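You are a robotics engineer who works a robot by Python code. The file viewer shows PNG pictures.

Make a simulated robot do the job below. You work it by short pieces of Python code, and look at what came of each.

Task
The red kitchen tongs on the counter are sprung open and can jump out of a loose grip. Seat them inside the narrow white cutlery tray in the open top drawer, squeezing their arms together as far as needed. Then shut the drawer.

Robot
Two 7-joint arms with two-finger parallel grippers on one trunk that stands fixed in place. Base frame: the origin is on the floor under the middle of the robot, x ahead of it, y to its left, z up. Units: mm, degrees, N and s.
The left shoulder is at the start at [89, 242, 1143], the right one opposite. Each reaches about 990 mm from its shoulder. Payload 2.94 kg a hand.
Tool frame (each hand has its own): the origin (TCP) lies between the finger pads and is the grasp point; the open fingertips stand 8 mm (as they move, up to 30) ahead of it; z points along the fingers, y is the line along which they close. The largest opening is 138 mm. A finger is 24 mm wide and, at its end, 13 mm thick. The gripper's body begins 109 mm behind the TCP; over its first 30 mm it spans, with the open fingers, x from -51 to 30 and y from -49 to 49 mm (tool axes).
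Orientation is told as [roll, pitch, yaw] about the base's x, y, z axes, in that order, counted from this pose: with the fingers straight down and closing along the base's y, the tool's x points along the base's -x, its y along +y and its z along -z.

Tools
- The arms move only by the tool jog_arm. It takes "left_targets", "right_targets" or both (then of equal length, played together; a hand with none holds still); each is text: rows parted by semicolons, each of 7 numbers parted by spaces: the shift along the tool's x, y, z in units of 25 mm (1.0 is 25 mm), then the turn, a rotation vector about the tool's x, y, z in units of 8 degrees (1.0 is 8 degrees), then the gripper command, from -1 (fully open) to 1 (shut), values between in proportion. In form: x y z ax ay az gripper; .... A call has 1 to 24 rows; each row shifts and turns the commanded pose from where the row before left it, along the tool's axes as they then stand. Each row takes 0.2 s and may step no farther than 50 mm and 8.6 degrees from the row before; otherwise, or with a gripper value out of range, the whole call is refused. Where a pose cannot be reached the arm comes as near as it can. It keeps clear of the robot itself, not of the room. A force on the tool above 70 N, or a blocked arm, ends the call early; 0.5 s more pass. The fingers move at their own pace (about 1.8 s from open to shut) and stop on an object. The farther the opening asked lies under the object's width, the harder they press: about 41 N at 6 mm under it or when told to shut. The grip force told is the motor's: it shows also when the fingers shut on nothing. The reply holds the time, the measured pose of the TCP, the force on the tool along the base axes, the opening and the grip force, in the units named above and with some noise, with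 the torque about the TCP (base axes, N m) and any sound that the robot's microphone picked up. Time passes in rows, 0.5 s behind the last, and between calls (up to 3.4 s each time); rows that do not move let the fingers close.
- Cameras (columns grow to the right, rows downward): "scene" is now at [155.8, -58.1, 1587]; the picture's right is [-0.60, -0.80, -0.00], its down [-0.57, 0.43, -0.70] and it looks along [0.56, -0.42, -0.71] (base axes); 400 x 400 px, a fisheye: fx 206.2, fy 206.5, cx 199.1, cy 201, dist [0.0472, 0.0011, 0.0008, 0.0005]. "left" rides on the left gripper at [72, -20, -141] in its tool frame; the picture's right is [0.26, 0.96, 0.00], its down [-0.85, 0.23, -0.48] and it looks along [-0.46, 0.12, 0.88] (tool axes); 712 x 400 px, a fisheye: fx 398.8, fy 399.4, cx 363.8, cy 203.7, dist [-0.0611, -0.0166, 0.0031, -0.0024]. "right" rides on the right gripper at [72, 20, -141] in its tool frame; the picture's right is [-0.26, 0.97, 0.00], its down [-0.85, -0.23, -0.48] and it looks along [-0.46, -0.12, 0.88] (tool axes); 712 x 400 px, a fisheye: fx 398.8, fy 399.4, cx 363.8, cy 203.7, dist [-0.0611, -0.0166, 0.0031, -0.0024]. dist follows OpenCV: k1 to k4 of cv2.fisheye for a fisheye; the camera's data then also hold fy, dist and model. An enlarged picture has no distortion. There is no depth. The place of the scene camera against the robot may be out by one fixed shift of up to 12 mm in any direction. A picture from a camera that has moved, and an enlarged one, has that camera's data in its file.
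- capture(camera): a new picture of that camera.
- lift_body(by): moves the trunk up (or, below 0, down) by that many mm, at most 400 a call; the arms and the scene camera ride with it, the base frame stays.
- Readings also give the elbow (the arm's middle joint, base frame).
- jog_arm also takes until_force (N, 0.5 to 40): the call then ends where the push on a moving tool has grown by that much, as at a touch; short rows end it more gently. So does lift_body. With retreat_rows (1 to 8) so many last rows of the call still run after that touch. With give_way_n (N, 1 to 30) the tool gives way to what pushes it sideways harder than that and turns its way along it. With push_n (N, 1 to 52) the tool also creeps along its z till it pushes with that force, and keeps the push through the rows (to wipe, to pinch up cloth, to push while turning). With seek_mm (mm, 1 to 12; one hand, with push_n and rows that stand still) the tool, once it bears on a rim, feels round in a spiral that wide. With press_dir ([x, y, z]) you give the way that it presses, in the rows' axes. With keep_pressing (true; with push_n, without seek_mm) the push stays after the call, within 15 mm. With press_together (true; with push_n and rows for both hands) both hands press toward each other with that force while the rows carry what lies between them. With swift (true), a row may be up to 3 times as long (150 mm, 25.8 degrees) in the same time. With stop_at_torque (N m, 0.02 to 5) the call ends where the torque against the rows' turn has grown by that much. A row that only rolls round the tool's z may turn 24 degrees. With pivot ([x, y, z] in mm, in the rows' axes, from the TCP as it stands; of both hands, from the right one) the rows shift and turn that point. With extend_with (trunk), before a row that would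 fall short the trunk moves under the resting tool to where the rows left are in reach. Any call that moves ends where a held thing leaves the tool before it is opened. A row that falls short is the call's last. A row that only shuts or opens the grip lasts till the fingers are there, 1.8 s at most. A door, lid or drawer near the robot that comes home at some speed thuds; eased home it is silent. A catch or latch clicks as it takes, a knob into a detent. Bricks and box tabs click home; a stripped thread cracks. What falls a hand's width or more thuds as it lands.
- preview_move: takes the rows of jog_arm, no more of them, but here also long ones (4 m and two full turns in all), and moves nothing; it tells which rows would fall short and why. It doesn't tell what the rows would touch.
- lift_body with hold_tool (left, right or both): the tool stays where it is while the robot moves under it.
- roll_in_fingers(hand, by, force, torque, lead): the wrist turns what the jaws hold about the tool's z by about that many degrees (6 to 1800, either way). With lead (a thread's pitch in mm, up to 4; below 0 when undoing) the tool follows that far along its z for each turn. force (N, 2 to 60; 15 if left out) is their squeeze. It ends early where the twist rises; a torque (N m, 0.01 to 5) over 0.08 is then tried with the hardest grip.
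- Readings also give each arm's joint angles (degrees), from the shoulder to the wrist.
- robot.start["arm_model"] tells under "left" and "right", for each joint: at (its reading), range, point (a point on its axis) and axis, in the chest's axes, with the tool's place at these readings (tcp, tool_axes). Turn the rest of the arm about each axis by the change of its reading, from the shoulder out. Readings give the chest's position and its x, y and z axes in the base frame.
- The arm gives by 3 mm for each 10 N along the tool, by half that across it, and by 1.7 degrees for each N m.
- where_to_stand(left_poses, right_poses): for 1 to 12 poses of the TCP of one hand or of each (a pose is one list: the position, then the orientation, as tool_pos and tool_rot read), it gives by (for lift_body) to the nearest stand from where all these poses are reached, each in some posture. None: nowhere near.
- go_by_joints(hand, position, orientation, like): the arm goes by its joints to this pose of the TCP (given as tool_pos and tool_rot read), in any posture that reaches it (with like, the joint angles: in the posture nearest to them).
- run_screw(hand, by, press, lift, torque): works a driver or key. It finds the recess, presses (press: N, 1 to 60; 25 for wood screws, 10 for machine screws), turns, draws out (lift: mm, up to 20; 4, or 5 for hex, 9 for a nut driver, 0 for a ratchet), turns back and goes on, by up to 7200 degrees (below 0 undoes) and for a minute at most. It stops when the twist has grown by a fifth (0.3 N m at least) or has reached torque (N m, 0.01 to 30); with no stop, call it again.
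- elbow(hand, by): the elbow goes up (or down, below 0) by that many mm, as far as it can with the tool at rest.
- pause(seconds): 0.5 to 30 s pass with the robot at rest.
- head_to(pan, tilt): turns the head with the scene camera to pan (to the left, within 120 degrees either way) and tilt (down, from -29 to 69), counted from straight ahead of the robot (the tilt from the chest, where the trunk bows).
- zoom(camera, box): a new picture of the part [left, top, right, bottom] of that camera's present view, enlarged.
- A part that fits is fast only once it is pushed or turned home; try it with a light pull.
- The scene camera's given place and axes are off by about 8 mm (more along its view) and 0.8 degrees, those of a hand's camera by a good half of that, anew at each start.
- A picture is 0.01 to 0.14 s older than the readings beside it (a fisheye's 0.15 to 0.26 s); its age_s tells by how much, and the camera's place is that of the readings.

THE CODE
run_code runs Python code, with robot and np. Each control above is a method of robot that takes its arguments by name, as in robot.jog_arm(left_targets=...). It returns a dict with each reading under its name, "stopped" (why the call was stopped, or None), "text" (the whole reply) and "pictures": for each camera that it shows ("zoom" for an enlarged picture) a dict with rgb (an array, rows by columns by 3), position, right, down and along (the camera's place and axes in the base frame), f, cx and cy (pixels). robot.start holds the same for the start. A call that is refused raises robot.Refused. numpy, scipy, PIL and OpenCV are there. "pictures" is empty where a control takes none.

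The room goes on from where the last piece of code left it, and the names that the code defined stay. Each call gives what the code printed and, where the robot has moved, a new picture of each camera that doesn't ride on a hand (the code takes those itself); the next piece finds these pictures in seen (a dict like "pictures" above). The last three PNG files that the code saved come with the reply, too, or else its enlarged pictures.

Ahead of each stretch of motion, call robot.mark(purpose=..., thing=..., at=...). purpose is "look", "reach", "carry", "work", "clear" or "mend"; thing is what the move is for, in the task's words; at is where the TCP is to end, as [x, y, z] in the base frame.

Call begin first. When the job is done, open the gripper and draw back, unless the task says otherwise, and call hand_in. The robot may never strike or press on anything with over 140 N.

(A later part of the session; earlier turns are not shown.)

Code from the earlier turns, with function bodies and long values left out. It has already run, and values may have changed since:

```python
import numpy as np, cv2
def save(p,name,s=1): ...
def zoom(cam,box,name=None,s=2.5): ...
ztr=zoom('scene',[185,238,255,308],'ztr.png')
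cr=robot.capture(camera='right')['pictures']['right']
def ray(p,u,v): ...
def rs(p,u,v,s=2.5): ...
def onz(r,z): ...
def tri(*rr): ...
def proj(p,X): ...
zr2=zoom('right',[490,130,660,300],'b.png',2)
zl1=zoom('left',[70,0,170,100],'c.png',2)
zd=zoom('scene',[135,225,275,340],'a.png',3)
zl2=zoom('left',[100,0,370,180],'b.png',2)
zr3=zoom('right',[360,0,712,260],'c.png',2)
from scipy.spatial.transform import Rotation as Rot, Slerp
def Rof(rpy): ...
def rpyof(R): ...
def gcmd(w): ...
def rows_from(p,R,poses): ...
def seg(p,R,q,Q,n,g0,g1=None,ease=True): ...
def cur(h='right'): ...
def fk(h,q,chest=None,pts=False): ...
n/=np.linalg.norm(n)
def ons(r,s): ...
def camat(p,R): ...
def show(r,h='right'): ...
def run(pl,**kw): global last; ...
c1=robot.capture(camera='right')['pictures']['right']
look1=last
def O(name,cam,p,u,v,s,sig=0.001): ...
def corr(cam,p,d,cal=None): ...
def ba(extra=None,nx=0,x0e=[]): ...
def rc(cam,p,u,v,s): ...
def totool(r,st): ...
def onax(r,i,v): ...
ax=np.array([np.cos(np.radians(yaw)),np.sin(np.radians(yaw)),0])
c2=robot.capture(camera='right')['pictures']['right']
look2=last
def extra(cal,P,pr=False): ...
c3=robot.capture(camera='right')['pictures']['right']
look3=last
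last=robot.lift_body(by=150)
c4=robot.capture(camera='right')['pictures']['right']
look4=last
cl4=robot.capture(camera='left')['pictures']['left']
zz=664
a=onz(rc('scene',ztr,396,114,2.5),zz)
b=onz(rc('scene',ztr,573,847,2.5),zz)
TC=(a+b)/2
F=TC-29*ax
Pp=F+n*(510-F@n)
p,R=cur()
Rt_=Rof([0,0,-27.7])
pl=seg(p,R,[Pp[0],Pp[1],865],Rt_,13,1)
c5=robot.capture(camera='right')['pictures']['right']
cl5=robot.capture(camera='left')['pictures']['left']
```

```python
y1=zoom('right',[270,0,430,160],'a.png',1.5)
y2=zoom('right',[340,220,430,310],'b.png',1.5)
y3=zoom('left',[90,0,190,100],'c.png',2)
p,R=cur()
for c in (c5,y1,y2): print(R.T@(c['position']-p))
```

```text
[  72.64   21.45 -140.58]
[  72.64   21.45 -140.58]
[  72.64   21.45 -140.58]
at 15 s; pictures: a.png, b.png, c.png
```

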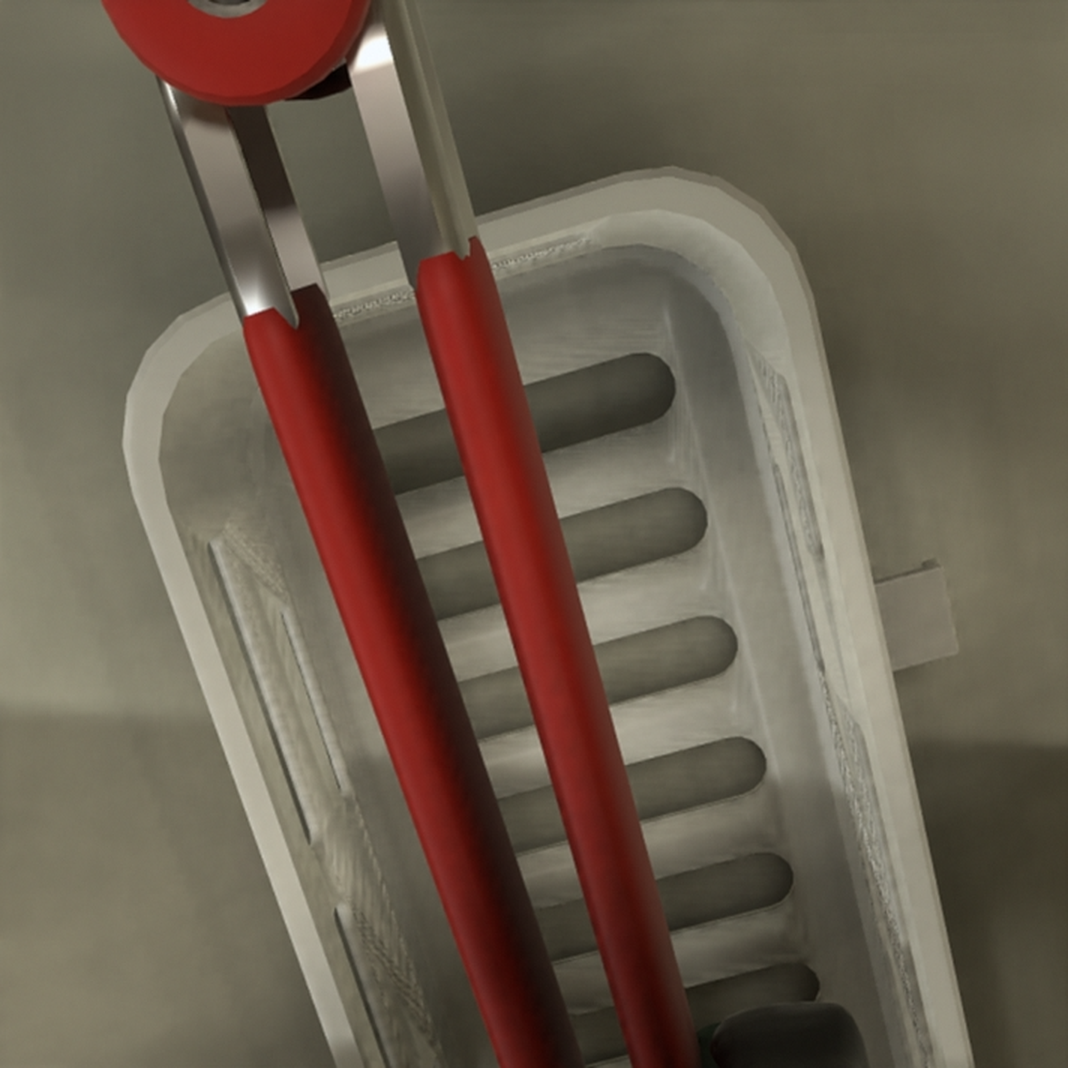

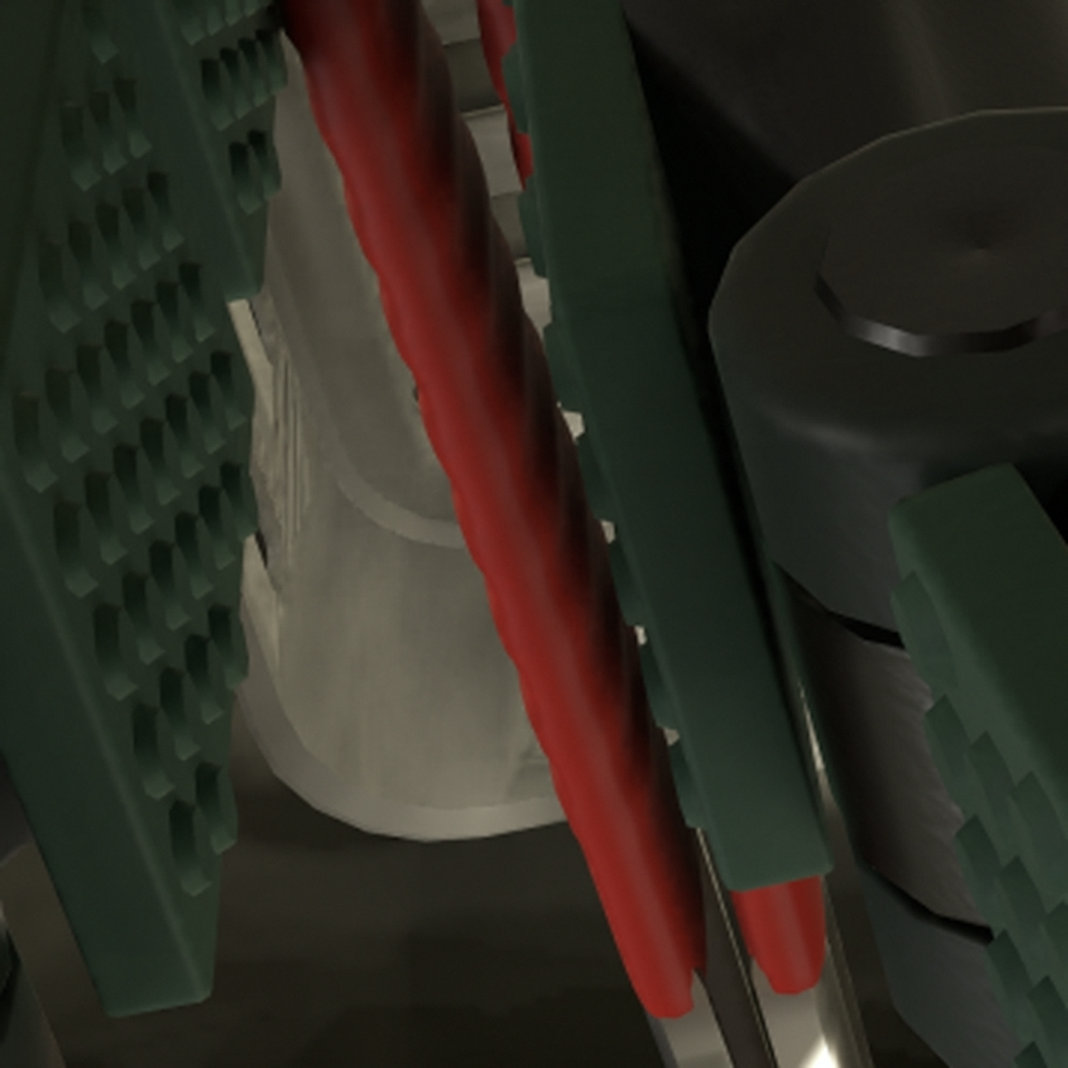

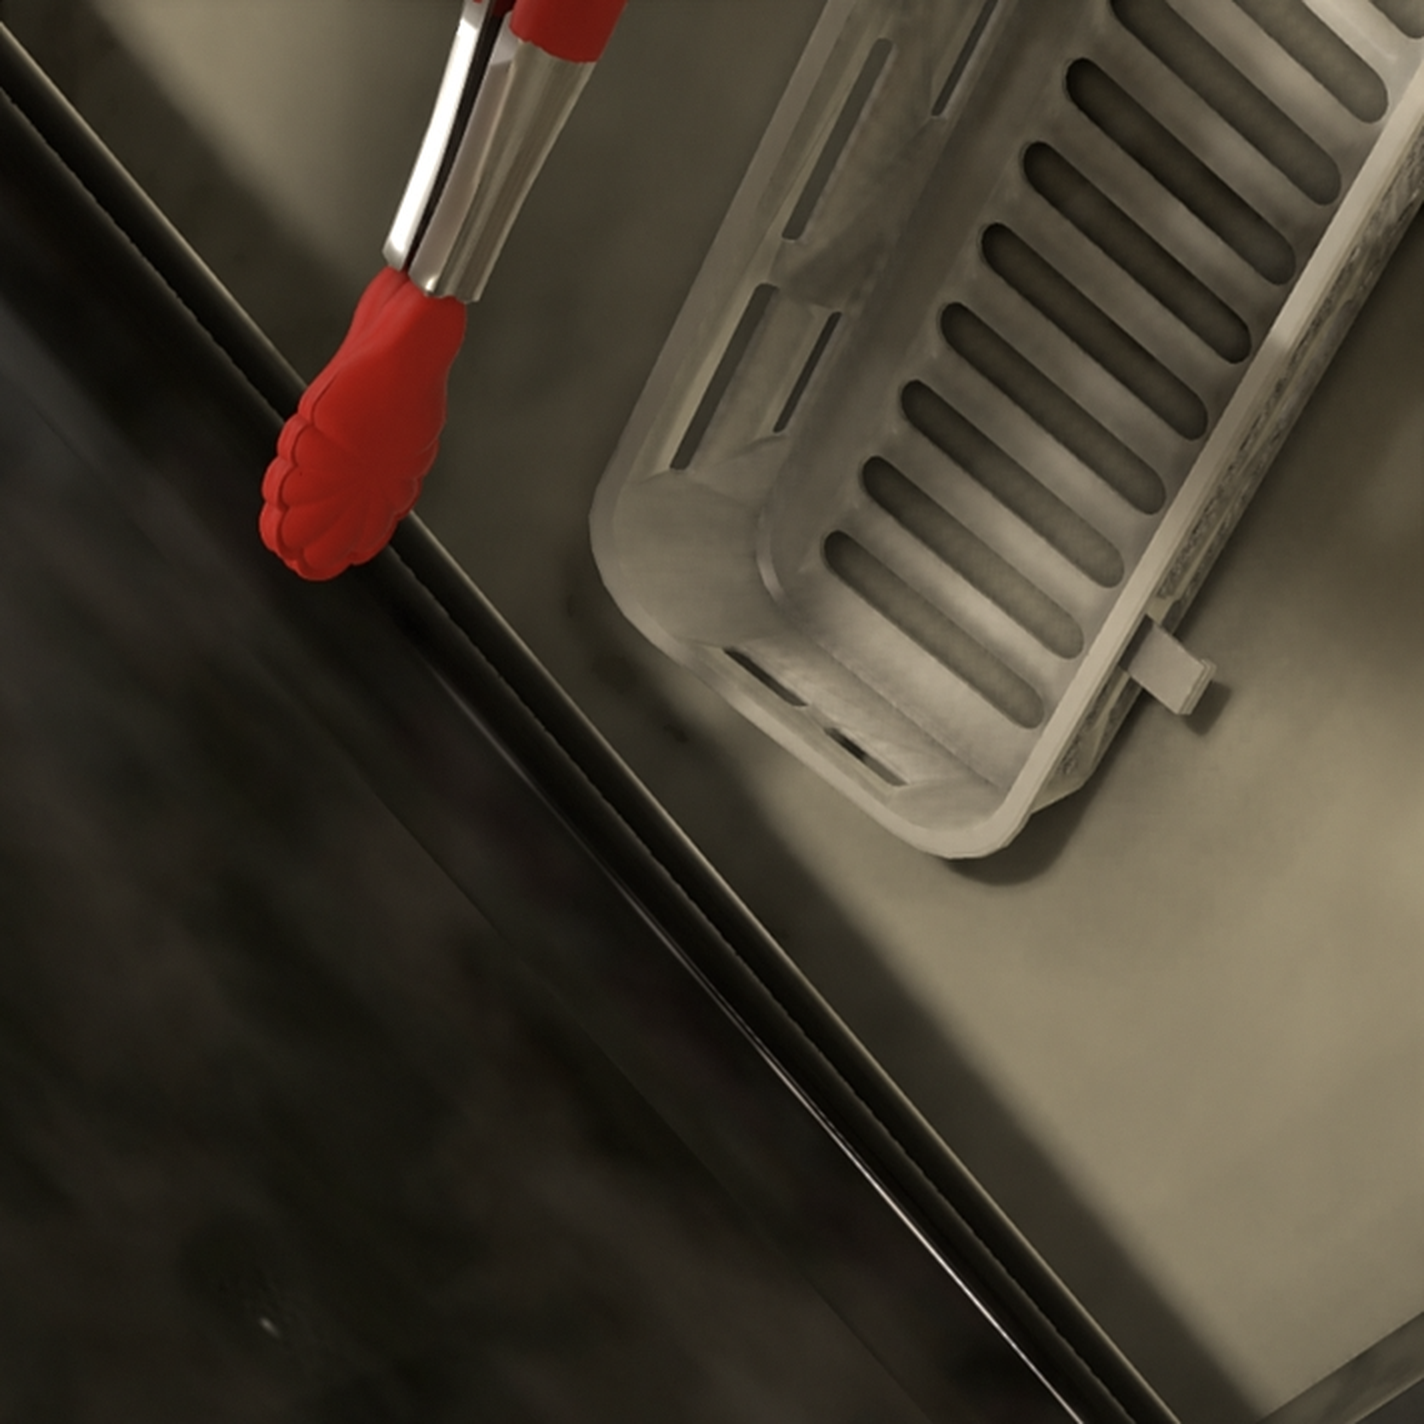

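```python
p0_,R0_=np.array(look2['right_tool_pos']),Rof(look2['right_tool_rot'])
Ms=[Rof(st['right_tool_rot']).T@np.array([c['right'],c['down'],c['along']]).T for st,c in[(robot.start,cr),(look1,c1),(look2,c2),(look3,c3),(look4,c4)]]
Mc=Rot.from_matrix(Ms).mean().as_matrix()
print([Rof(st['right_tool_rot']).T@(c['position']-st['right_tool_pos']) for st,c in[(robot.start,cr),(look1,c1),(look2,c2),(look3,c3),(look4,c4)]])
def toolfrom(c):
    R=Rot.from_matrix(np.array([c['right'],c['down'],c['along']]).T@Mc.T).as_matrix();return c['position']-R@np.array([72,20,-141.]),R
p5,R5=toolfrom(c5);print(p5,rpyof(R5))
O('slot','left',y3,817,718,2);O('tab1a','left',y3,1183,715,2,.002);O('tab1b','left',y3,1215,668,2,.002);O('s1r','left',y3,828,537,2,.002);O('s7r','left',y3,1072,65,2,.002);O('s1l','left',y3,1039,722,2,.002)
O('tab2a','right',y1,958,652,1.5,.002);O('tab2b','right',y1,944,565,1.5,.002)
O('s12l','right',y1,675,381,1.5,.002);O('s12l','scene',ztr,467,815,2.5)
O('s9l','right',y1,766,762,1.5,.002);O('s9l','scene',ztr,428,635,2.5);O('s9l','left',y3,1383,116,2,.002)
O('s8l','right',y1,793,876,1.5,.002);O('s8l','scene',ztr,416,579,2.5);O('s8l','left',y3,1337,199,2,.002)
CAL,PT=ba(extra)
for k in ['slot','s1l','s1r','s7r','s8l','s9l','s12l','tab2a','rivet','ring','fi']:print(k,PT[k])
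ux=np.array([np.cos(np.radians(-27.7)),np.sin(np.radians(-27.7)),0]);uy=np.array([-ux[1],ux[0],0])
def uvz(X):return np.array([X@ux,X@uy,X[2]])
for zz in (660,664,668):
    print(zz)
    for nm,a in dict(far_s=('scene',ztr,396,114,2.5),far_l=('left',y3,790,727,2),far_l0=('left',zl1,590,797,2),far_r=('right',y2,552,794,1.5),near_s=('scene',ztr,573,847,2.5),near_r=('right',y1,370,289,1.5),near_r2=('right',y1,540,236,1.5),
        L_r=('right',y1,838,570,1.5),L_r2=('right',y1,938,1060,1.5),L_s=('scene',ztr,432,790,2.5),L_s2=('scene',ztr,301,180,2.5),R_r=('right',y1,178,530,1.5),R_r2=('right',y1,358,1060,1.5),R_s=('scene',ztr,690,755,2.5),R_s2=('scene',ztr,521,150,2.5)).items():
        print('  ',nm,uvz(onz(rc(*a),zz)))
zfl=PT['s9l'][2]
print('floor far',uvz(onz(rc('left',y3,900,705,2),zfl)),uvz(onz(rc('right',y2,462,546,1.5),zfl+2)),'near',uvz(onz(rc('right',y1,560,263,1.5),zfl+2)), 'L',uvz(onz(rc('right',y1,790,570,1.5),zfl+2)),'R',uvz(onz(rc('right',y1,372,790,1.5),zfl+2)))
for nm,uv,y in [('tip',(318,579),0),('top',(268,492),0),('Lmf',(423,288),2.5),('Lsf',(517,35),4)]:
    r=rc('left',y3,*uv,2);print(nm,onax((R5.T@(r[0]-p5),R5.T@r[1]),1,y))
for nm,pic,uv,z in [('Rsn',y1,(262,312),9.7),('Lsn',y1,(438,256),9.7),('Lsf',y2,(795,992),11),('Rsf',y2,(668,1017),11)]:
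    r=rc('right',pic,*uv,1.5);print(nm,onax((R5.T@(r[0]-p5),R5.T@r[1]),2,z))
print('tcp',uvz(p5))
```

```text
[array([  72.54,   21.77, -141.4 ]), array([  73.92,   21.17, -139.91]), array([  74.36,   20.54, -141.49]), array([  74.31,   20.46, -141.49]), array([  73.34,   21.24, -140.78])]
[ 374.04 -342.76  868.23] [ -0.19   0.03 -27.49]
cost 10.498428514701255
scene [1.02 0.02 4.28] [-0.14  0.16  0.27]
left [0.98 2.71 2.11] [ 0.36  0.14 -0.02]
right [-1.57 -1.26 -2.09] [ 0.05 -0.47 -0.03]
slot [ 562.44 -460.23  653.74]
s1l [ 553.41 -422.68  624.6 ]
s1r [ 525.36 -472.63  625.06]
s7r [ 413.5  -413.69  625.59]
s8l [ 423.22 -354.48  623.19]
s9l [ 404.43 -344.46  623.96]
s12l [ 348.1  -314.64  624.95]
tab2a [ 405.94 -306.95  648.73]
rivet [ 466.12 -644.91  839.13]
ring [ 453.88 -638.68  824.44]
fi [489.33 -46.76 772.95]
660
   far_s [ 715.9  -145.38  660.  ]
   far_l [ 715.84 -146.21  660.  ]
   far_l0 [ 714.51 -146.55  660.  ]
   far_r [ 716.2  -167.18  660.  ]
   near_s [ 428.25 -144.99  660.  ]
   near_r [ 427.84 -155.14  660.  ]
   near_r2 [ 427.63 -129.76  660.  ]
   L_r [483.02 -99.04 660.  ]
   L_r2 [ 564.66 -100.13  660.  ]
   L_s [ 453.69 -101.88  660.  ]
   L_s2 [ 691.94 -100.64  660.  ]
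   R_r [ 451.65 -193.33  660.  ]
   R_r2 [ 539.57 -194.17  660.  ]
   R_s [ 450.56 -192.65  660.  ]
   R_s2 [ 691.02 -192.63  660.  ]
664
   far_s [ 713.53 -144.66  664.  ]
   far_l [ 714.07 -144.35  664.  ]
   far_l0 [ 712.27 -144.18  664.  ]
   far_r [ 712.77 -166.53  664.  ]
   near_s [ 427.13 -144.27  664.  ]
   near_r [ 427.71 -154.62  664.  ]
   near_r2 [ 427.5  -129.54  664.  ]
   L_r [482.26 -99.17 664.  ]
   L_r2 [ 562.96 -100.24  664.  ]
   L_s [ 452.45 -101.35  664.  ]
   L_s2 [ 689.67 -100.12  664.  ]
   R_r [ 451.24 -192.38  664.  ]
   R_r2 [ 538.16 -193.21  664.  ]
   R_s [ 449.34 -191.73  664.  ]
   R_s2 [ 688.75 -191.72  664.  ]
668
   far_s [ 711.16 -143.95  668.  ]
   far_l [ 712.3  -142.49  668.  ]
   far_l0 [ 710.02 -141.82  668.  ]
   far_r [ 709.35 -165.88  668.  ]
   near_s [ 426.   -143.56  668.  ]
   near_r [ 427.57 -154.11  668.  ]
   near_r2 [ 427.37 -129.32  668.  ]
   L_r [481.49 -99.3  668.  ]
   L_r2 [ 561.27 -100.36  668.  ]
   L_s [ 451.22 -100.83  668.  ]
   L_s2 [687.4 -99.6 668. ]
   R_r [ 450.83 -191.44  668.  ]
   R_r2 [ 536.75 -192.26  668.  ]
   R_s [ 448.11 -190.81  668.  ]
   R_s2 [ 686.49 -190.8   668.  ]
floor far [ 708.26 -144.93  623.96] [ 705.15 -174.14  625.96] near [ 433.22 -129.7   625.96] L [ 487.46 -105.61  625.96] R [ 504.46 -184.05  625.96]
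tip [-176.84    0.     22.57]
top [-160.8     0.      4.92]
Lmf [-119.18    2.5    14.28]
Lsf [-74.38   4.     9.07]
Rsn [69.87 -6.77  9.7 ]
Lsn [69.97  4.75  9.7 ]
Lsf [-72.75   3.13  11.  ]
Rsf [-72.74  -3.53  11.  ]
tcp [ 490.51 -129.61  868.23]
at 15 s; pictures: none, as the robot has not moved
```

```python
p,R=cur()
H=p+43.0*ux-15.5*uy;H[2]=706;Rh=Rof([0,0,-28.0])
hx=[0,0,0,0,.03,.2,.52,.82,.97,1];zs=[858,838,814,790,767,746,729,716,709,706]
sl=Slerp([0,1],Rot.from_matrix([R,Rh]))
pl=[(np.r_[(p+(H-p)*a)[:2],z],sl((i+1)/10).as_matrix(),1) for i,(a,z) in enumerate(zip(hx,zs))]
robot.mark(purpose='carry',thing='red kitchen tongs',at=H.tolist());print(H)
run(pl);look6=last
c6=robot.capture(camera='right')['pictures']['right'];save(c6,'a.png',2)
w3=zoom('left',[110,0,190,80],'b.png',1.5)
s6=robot.capture(camera='scene')['pictures']['scene'];u,v=proj(s6,[311,-326,670]);print(u,v)
w4=zoom('scene',[int(u-30),int(v-45),int(u+30),int(v+15)],'c.png',2.5)
```

```text
[ 404.87 -378.11  706.  ]
stopped None t 16.9
{'right_tool_pos': [404.7, -376.2, 703.6], 'right_tool_rot': [-0.1, 0.3, -27.9], 'right_wrist_force': [0.2, -0.3, -1.4], 'right_ft_torque': [0.03, 0.06, -0.01], 'right_grip_width': 13.2, 'right_grip_force': 37.8, 'right_joint angles': [81.6, -17.0, 144.1, 112.6, 128.9, 59.8, 108.7], 'right_elbow': [362.6, -77.3, 1152.5], "right joints allow a turn about the tool's z of": [60.0, -280.0], 'chest position': [13.4, -0.8, 1274.9]}
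214.7844987135219 298.35114925275394
at 17 s; pictures: scene, a.png, b.png, c.png
```

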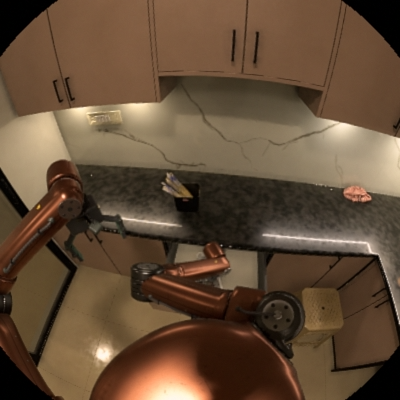

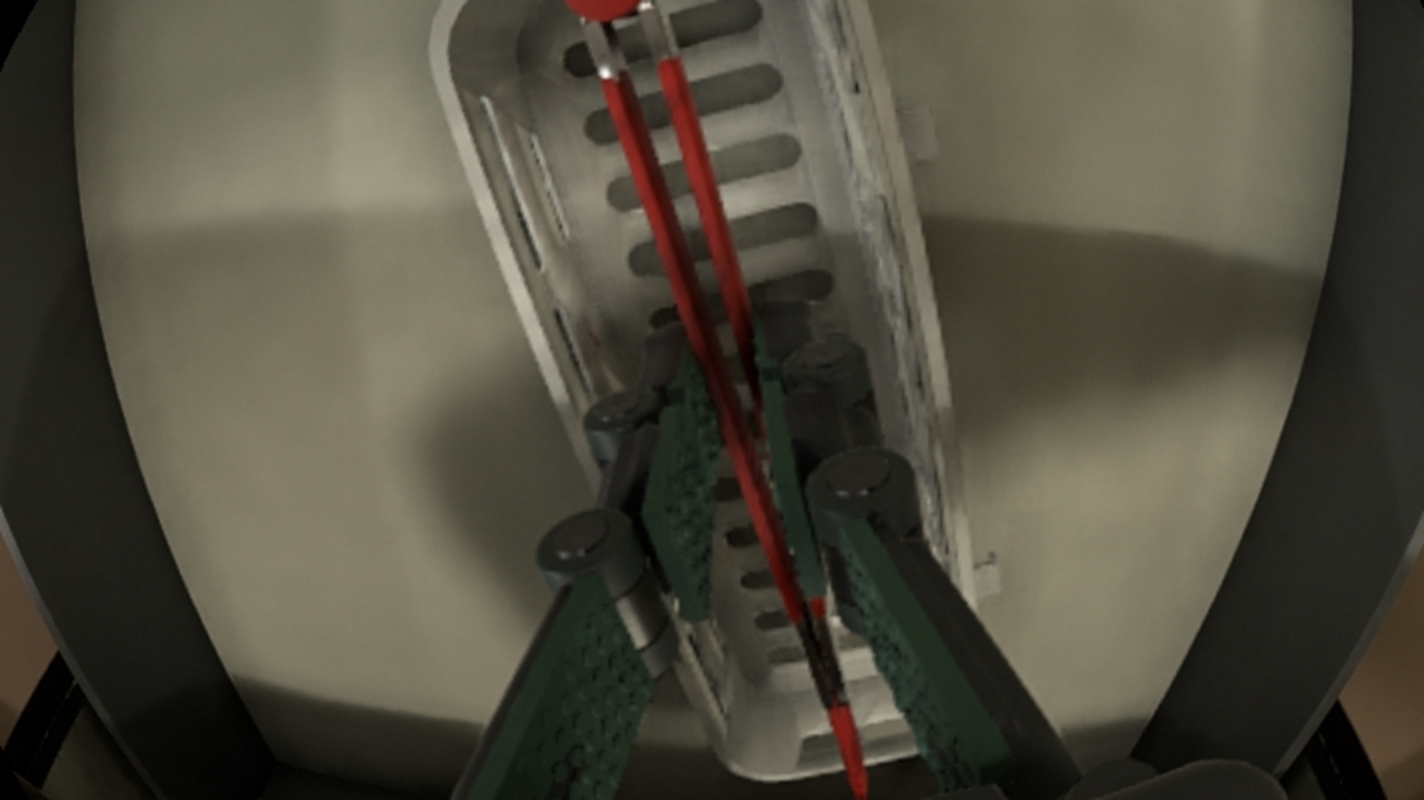

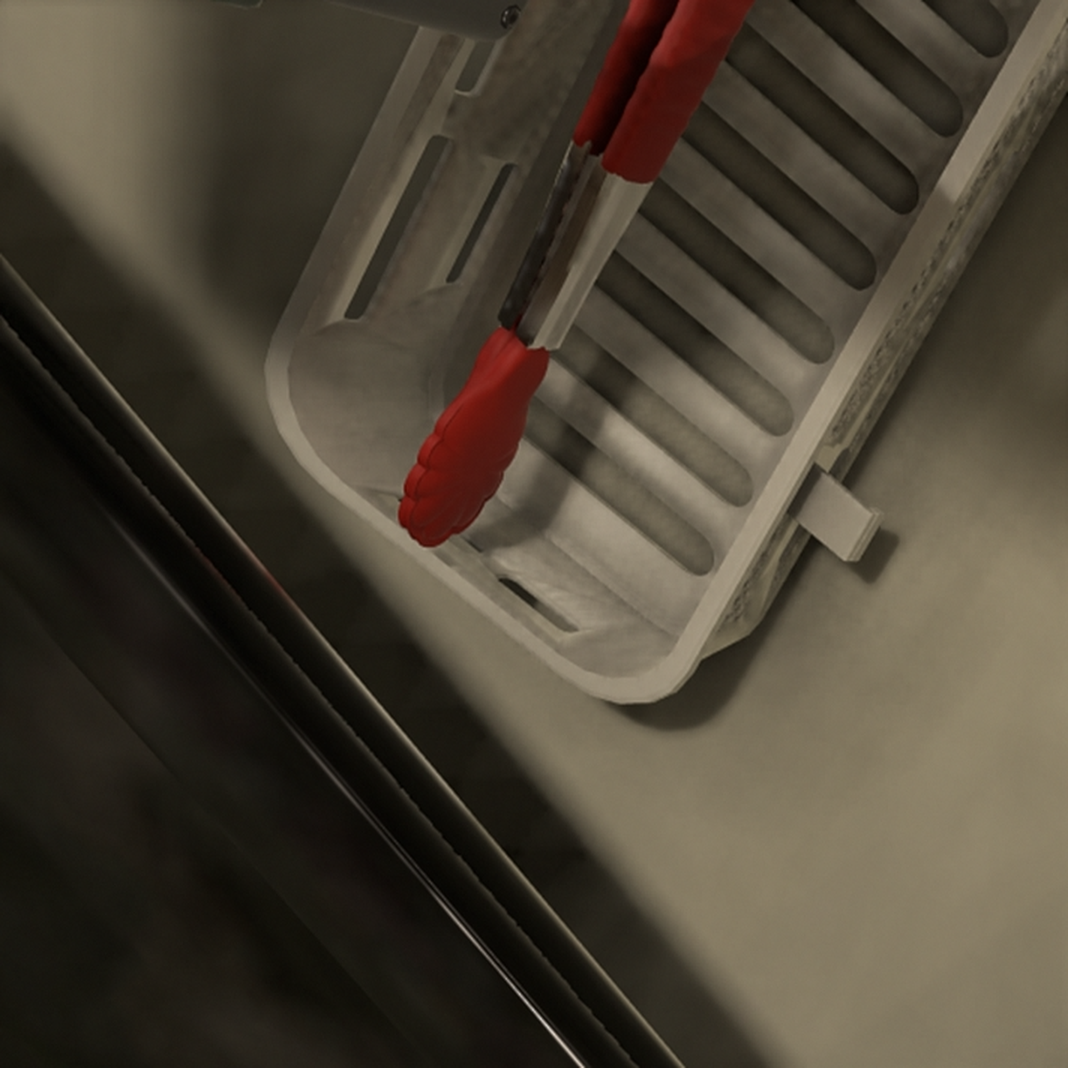

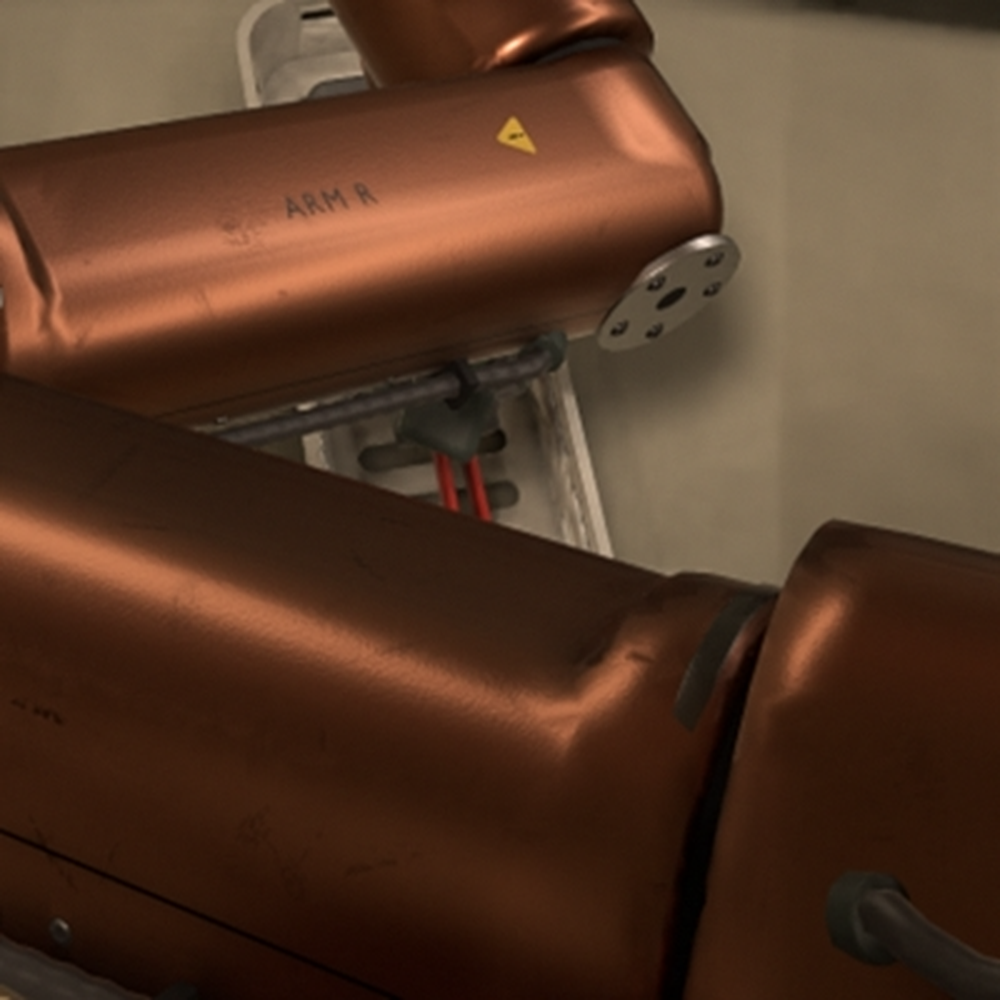

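```python
w1=zoom('right',[210,0,410,200],'a.png',2)
w2=zoom('right',[355,280,475,400],'b.png',1.5)
```

```text
at 17 s; pictures: a.png, b.png
```

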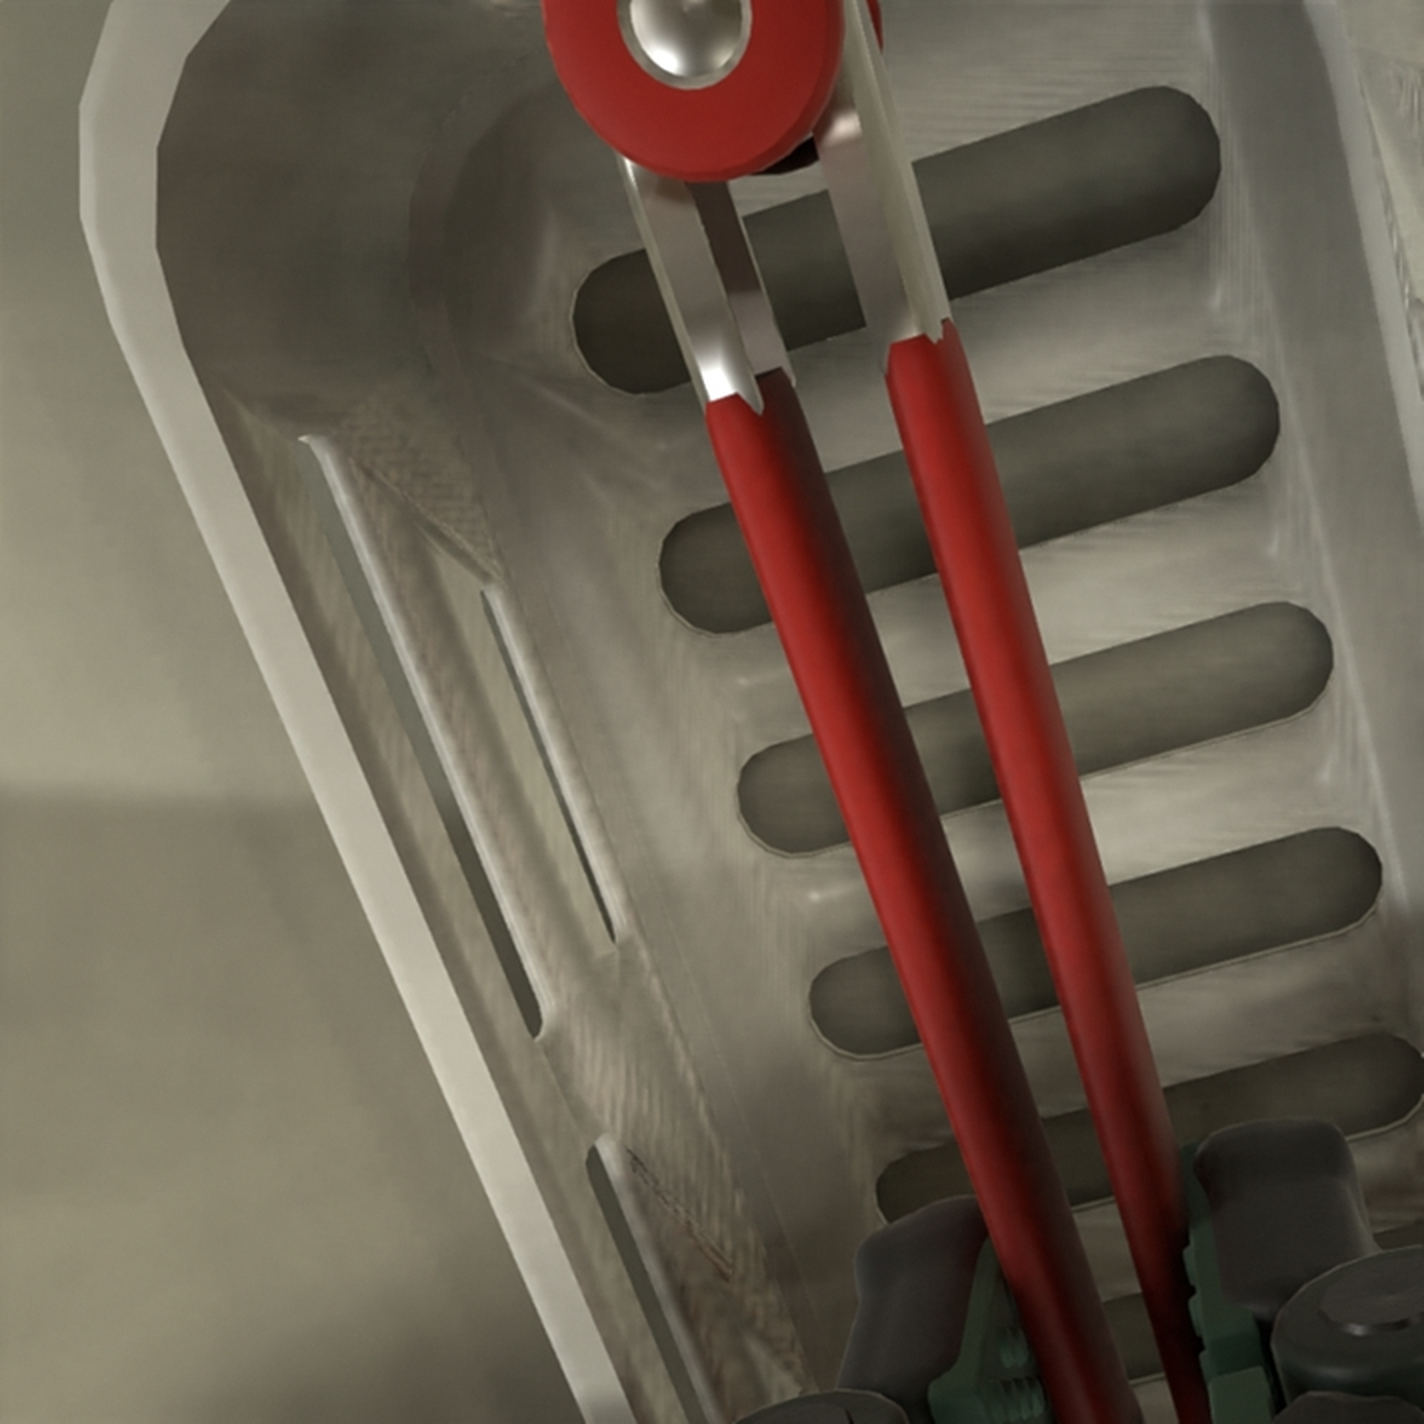

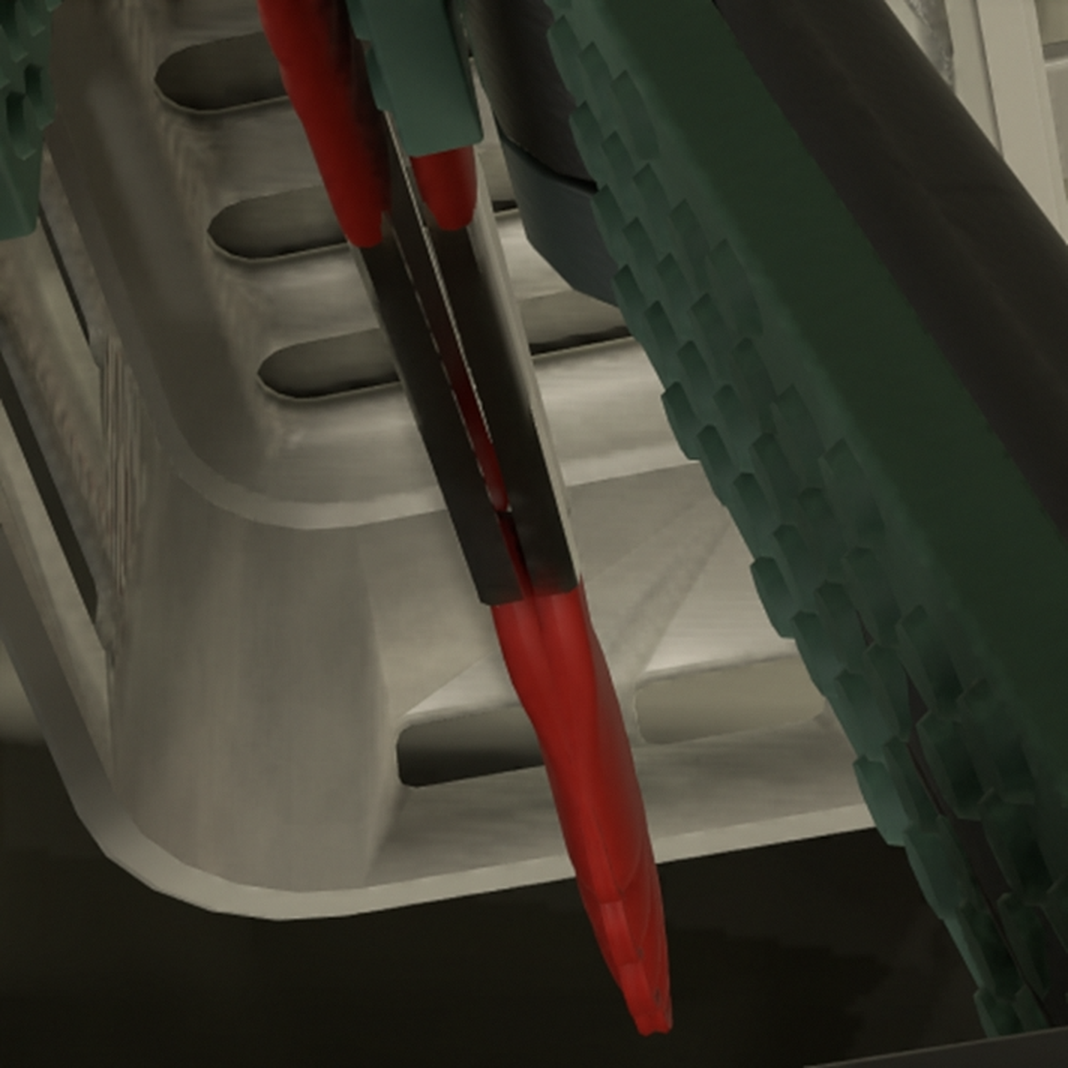

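```python
O('s12l','right',w1,1218,138,2,.003);O('s9l','right',w1,1381,866,2,.003);O('s1r','right',w2,258,375,1.5,.003)
O('s12r','right',w1,577,342,2,.003);O('s12r','scene',ztr,624,791,2.5)
O('slot','right',w2,612,718,1.5,.003)
O('hLsf','right',w2,452,228,1.5,.002);O('hLsf','left',w3,606,168,1.5,.001)
O('hLmf','right',w2,553,593,1.5,.002);O('hLmf','left',w3,524,344,1.5,.001)
CAL,PT=ba(extra)
for k in ['slot','s1l','s1r','s7r','s8l','s9l','s12l','s12r','hLsf','hLmf']:print(k,uvz(PT[k]))
p6,R6=toolfrom(c6);print('tcp',uvz(p6),uvz(cur()[0]))
for zz in (660,664,668):
    print(zz)
    for nm,a in dict(far_s=('scene',ztr,396,114,2.5),far_l=('left',w3,480,590,1.5),far_l0=('left',zl1,590,797,2),far_r=('right',y2,552,794,1.5),far_r2=('right',w2,680,836,1.5),near_s=('scene',ztr,573,847,2.5),near_r=('right',y1,370,289,1.5),
        R_r=('right',y1,178,530,1.5),R_r2=('right',y1,358,1060,1.5),R_w=('right',w1,190,355,2),R_w2=('right',w1,626,1420,2)).items():
        print('  ',nm,uvz(onz(rc(*a),zz)))
zfl=PT['s9l'][2]
print('floor far',uvz(onz(rc('right',w2,620,476,1.5),zfl+2.5)))
for nm,pic,uv,s,z in [('rivet',w1,(684,22),2,3.2),('Rsn',w1,(725,398),2,9.7),('Lsn',w1,(908,339),2,9.7),('Lsf',w2,(452,228),1.5,11),('Rsf',w2,(366,246),1.5,11),('tipsil',w2,(655,1032),1.5,10)]:
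    r=rc('right',pic,*uv,s);X=onax((R6.T@(r[0]-p6),R6.T@r[1]),2,z);print(nm,X,uvz(p6+R6@X))
for nm,uv,y in [('tip',(428,546),0),('top',(401,516),0)]:
    r=rc('left',w3,*uv,1.5);X=onax((R6.T@(r[0]-p6),R6.T@r[1]),1,y);print(nm,X,uvz(p6+R6@X))
```

```text
cost 13.023742450331719
scene [1.65 0.02 5.06] [-0.13  0.15  0.23]
left [0.41 2.49 1.73] [ 0.38  0.14 -0.06]
right [-1.47 -1.52 -2.11] [-0.03 -0.49 -0.07]
slot [ 711.74 -146.22  654.85]
s1l [ 686.44 -117.49  625.6 ]
s1r [ 684.65 -174.51  626.61]
s7r [ 558.46 -174.43  626.94]
s8l [ 539.16 -117.33  625.34]
s9l [ 518.67 -117.52  624.78]
s12l [ 455.57 -117.5   621.94]
s12r [ 455.89 -176.51  618.18]
hLsf [ 604.87 -142.58  694.63]
hLmf [ 649.96 -143.61  689.5 ]
tcp [ 531.65 -145.31  706.73] [ 533.19 -144.96  703.6 ]
660
   far_s [ 716.3  -145.83  660.  ]
   far_l [ 716.74 -142.7   660.  ]
   far_l0 [ 715.02 -147.53  660.  ]
   far_r [ 716.76 -167.29  660.  ]
   far_r2 [ 723.68 -141.67  660.  ]
   near_s [ 428.79 -145.64  660.  ]
   near_r [ 428.11 -155.32  660.  ]
   R_r [ 451.93 -193.52  660.  ]
   R_r2 [ 539.9  -194.34  660.  ]
   R_w [ 449.44 -195.37  660.  ]
   R_w2 [ 540.83 -196.28  660.  ]
664
   far_s [ 713.93 -145.12  664.  ]
   far_l [ 714.97 -140.87  664.  ]
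   far_l0 [ 712.77 -145.17  664.  ]
   far_r [ 713.32 -166.64  664.  ]
   far_r2 [ 718.06 -141.33  664.  ]
   near_s [ 427.66 -144.93  664.  ]
   near_r [ 427.97 -154.81  664.  ]
   R_r [ 451.52 -192.57  664.  ]
   R_r2 [ 538.49 -193.38  664.  ]
   R_w [ 449.61 -193.89  664.  ]
   R_w2 [ 539.08 -194.79  664.  ]
668
   far_s [ 711.56 -144.41  668.  ]
   far_l [ 713.19 -139.03  668.  ]
   far_l0 [ 710.53 -142.8   668.  ]
   far_r [ 709.89 -165.98  668.  ]
   far_r2 [ 712.44 -140.99  668.  ]
   near_s [ 426.53 -144.22  668.  ]
   near_r [ 427.83 -154.29  668.  ]
   R_r [ 451.11 -191.61  668.  ]
   R_r2 [ 537.07 -192.42  668.  ]
   R_w [ 449.79 -192.42  668.  ]
   R_w2 [ 537.32 -193.29  668.  ]
floor far [ 708.77 -140.11  627.28]
rivet [87.87 -1.55  3.2 ] [ 443.76 -146.57  704.03]
Rsn [69.82 -6.77  9.7 ] [ 461.75 -151.86  697.43]
Lsn [69.98  4.69  9.7 ] [ 461.64 -140.41  697.42]
Lsf [-72.71   2.97  11.  ] [ 604.3  -142.59  695.32]
Rsf [-72.81  -3.33  11.  ] [ 604.38 -148.9   695.33]
tipsil [-166.83    0.57   10.  ] [ 698.43 -145.3   695.79]
tip [-175.4     0.     24.72] [ 706.91 -145.92  681.03]
top [-167.06    0.      9.84] [ 698.66 -145.87  695.95]
at 17 s; pictures: none, as the robot has not moved
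```

```python
p,R=cur();hov=p.copy()
Rtilt=Rof([0,5,-27.9]);A_=p+np.array([0,0,-21])+2.5*ux-0.7*uy;B_=A_+5.5*ux
pl=seg(p,R,A_,Rtilt,5,1)+seg(A_,Rtilt,B_,Rtilt,4,1,ease=False)
robot.mark(purpose='carry',thing='red kitchen tongs',at=B_.tolist());print(B_)
run(pl,until_force=2.0);print(uvz(cur()[0]),uvz(B_))
c7=robot.capture(camera='right')['pictures']['right'];save(c7,'a.png',2)
v3=zoom('left',[110,0,190,80],'b.png',1.5)
v2=zoom('right',[355,280,475,400],'c.png',1.5)
```

```text
[ 411.46 -380.54  682.6 ]
stopped None t 19.2
{'right_tool_pos': [411.7, -382.6, 683.1], 'right_tool_rot': [0.5, 4.9, -27.9], 'right_wrist_force': [0.9, -0.5, -1.8], 'right_ft_torque': [0.06, 0.04, -0.01], 'right_grip_width': 13.2, 'right_grip_force': 37.5, 'right_joint angles': [77.4, -14.4, 139.6, 105.3, 121.6, 62.0, 115.1], 'right_elbow': [364.1, -101.8, 1136.5], "right joints allow a turn about the tool's z of": [60.0, -120.0], 'chest position': [13.5, -0.7, 1274.7]}
[ 542.37 -147.38  683.1 ] [ 541.19 -145.66  682.6 ]
at 19 s; pictures: scene, a.png, b.png, c.png
```

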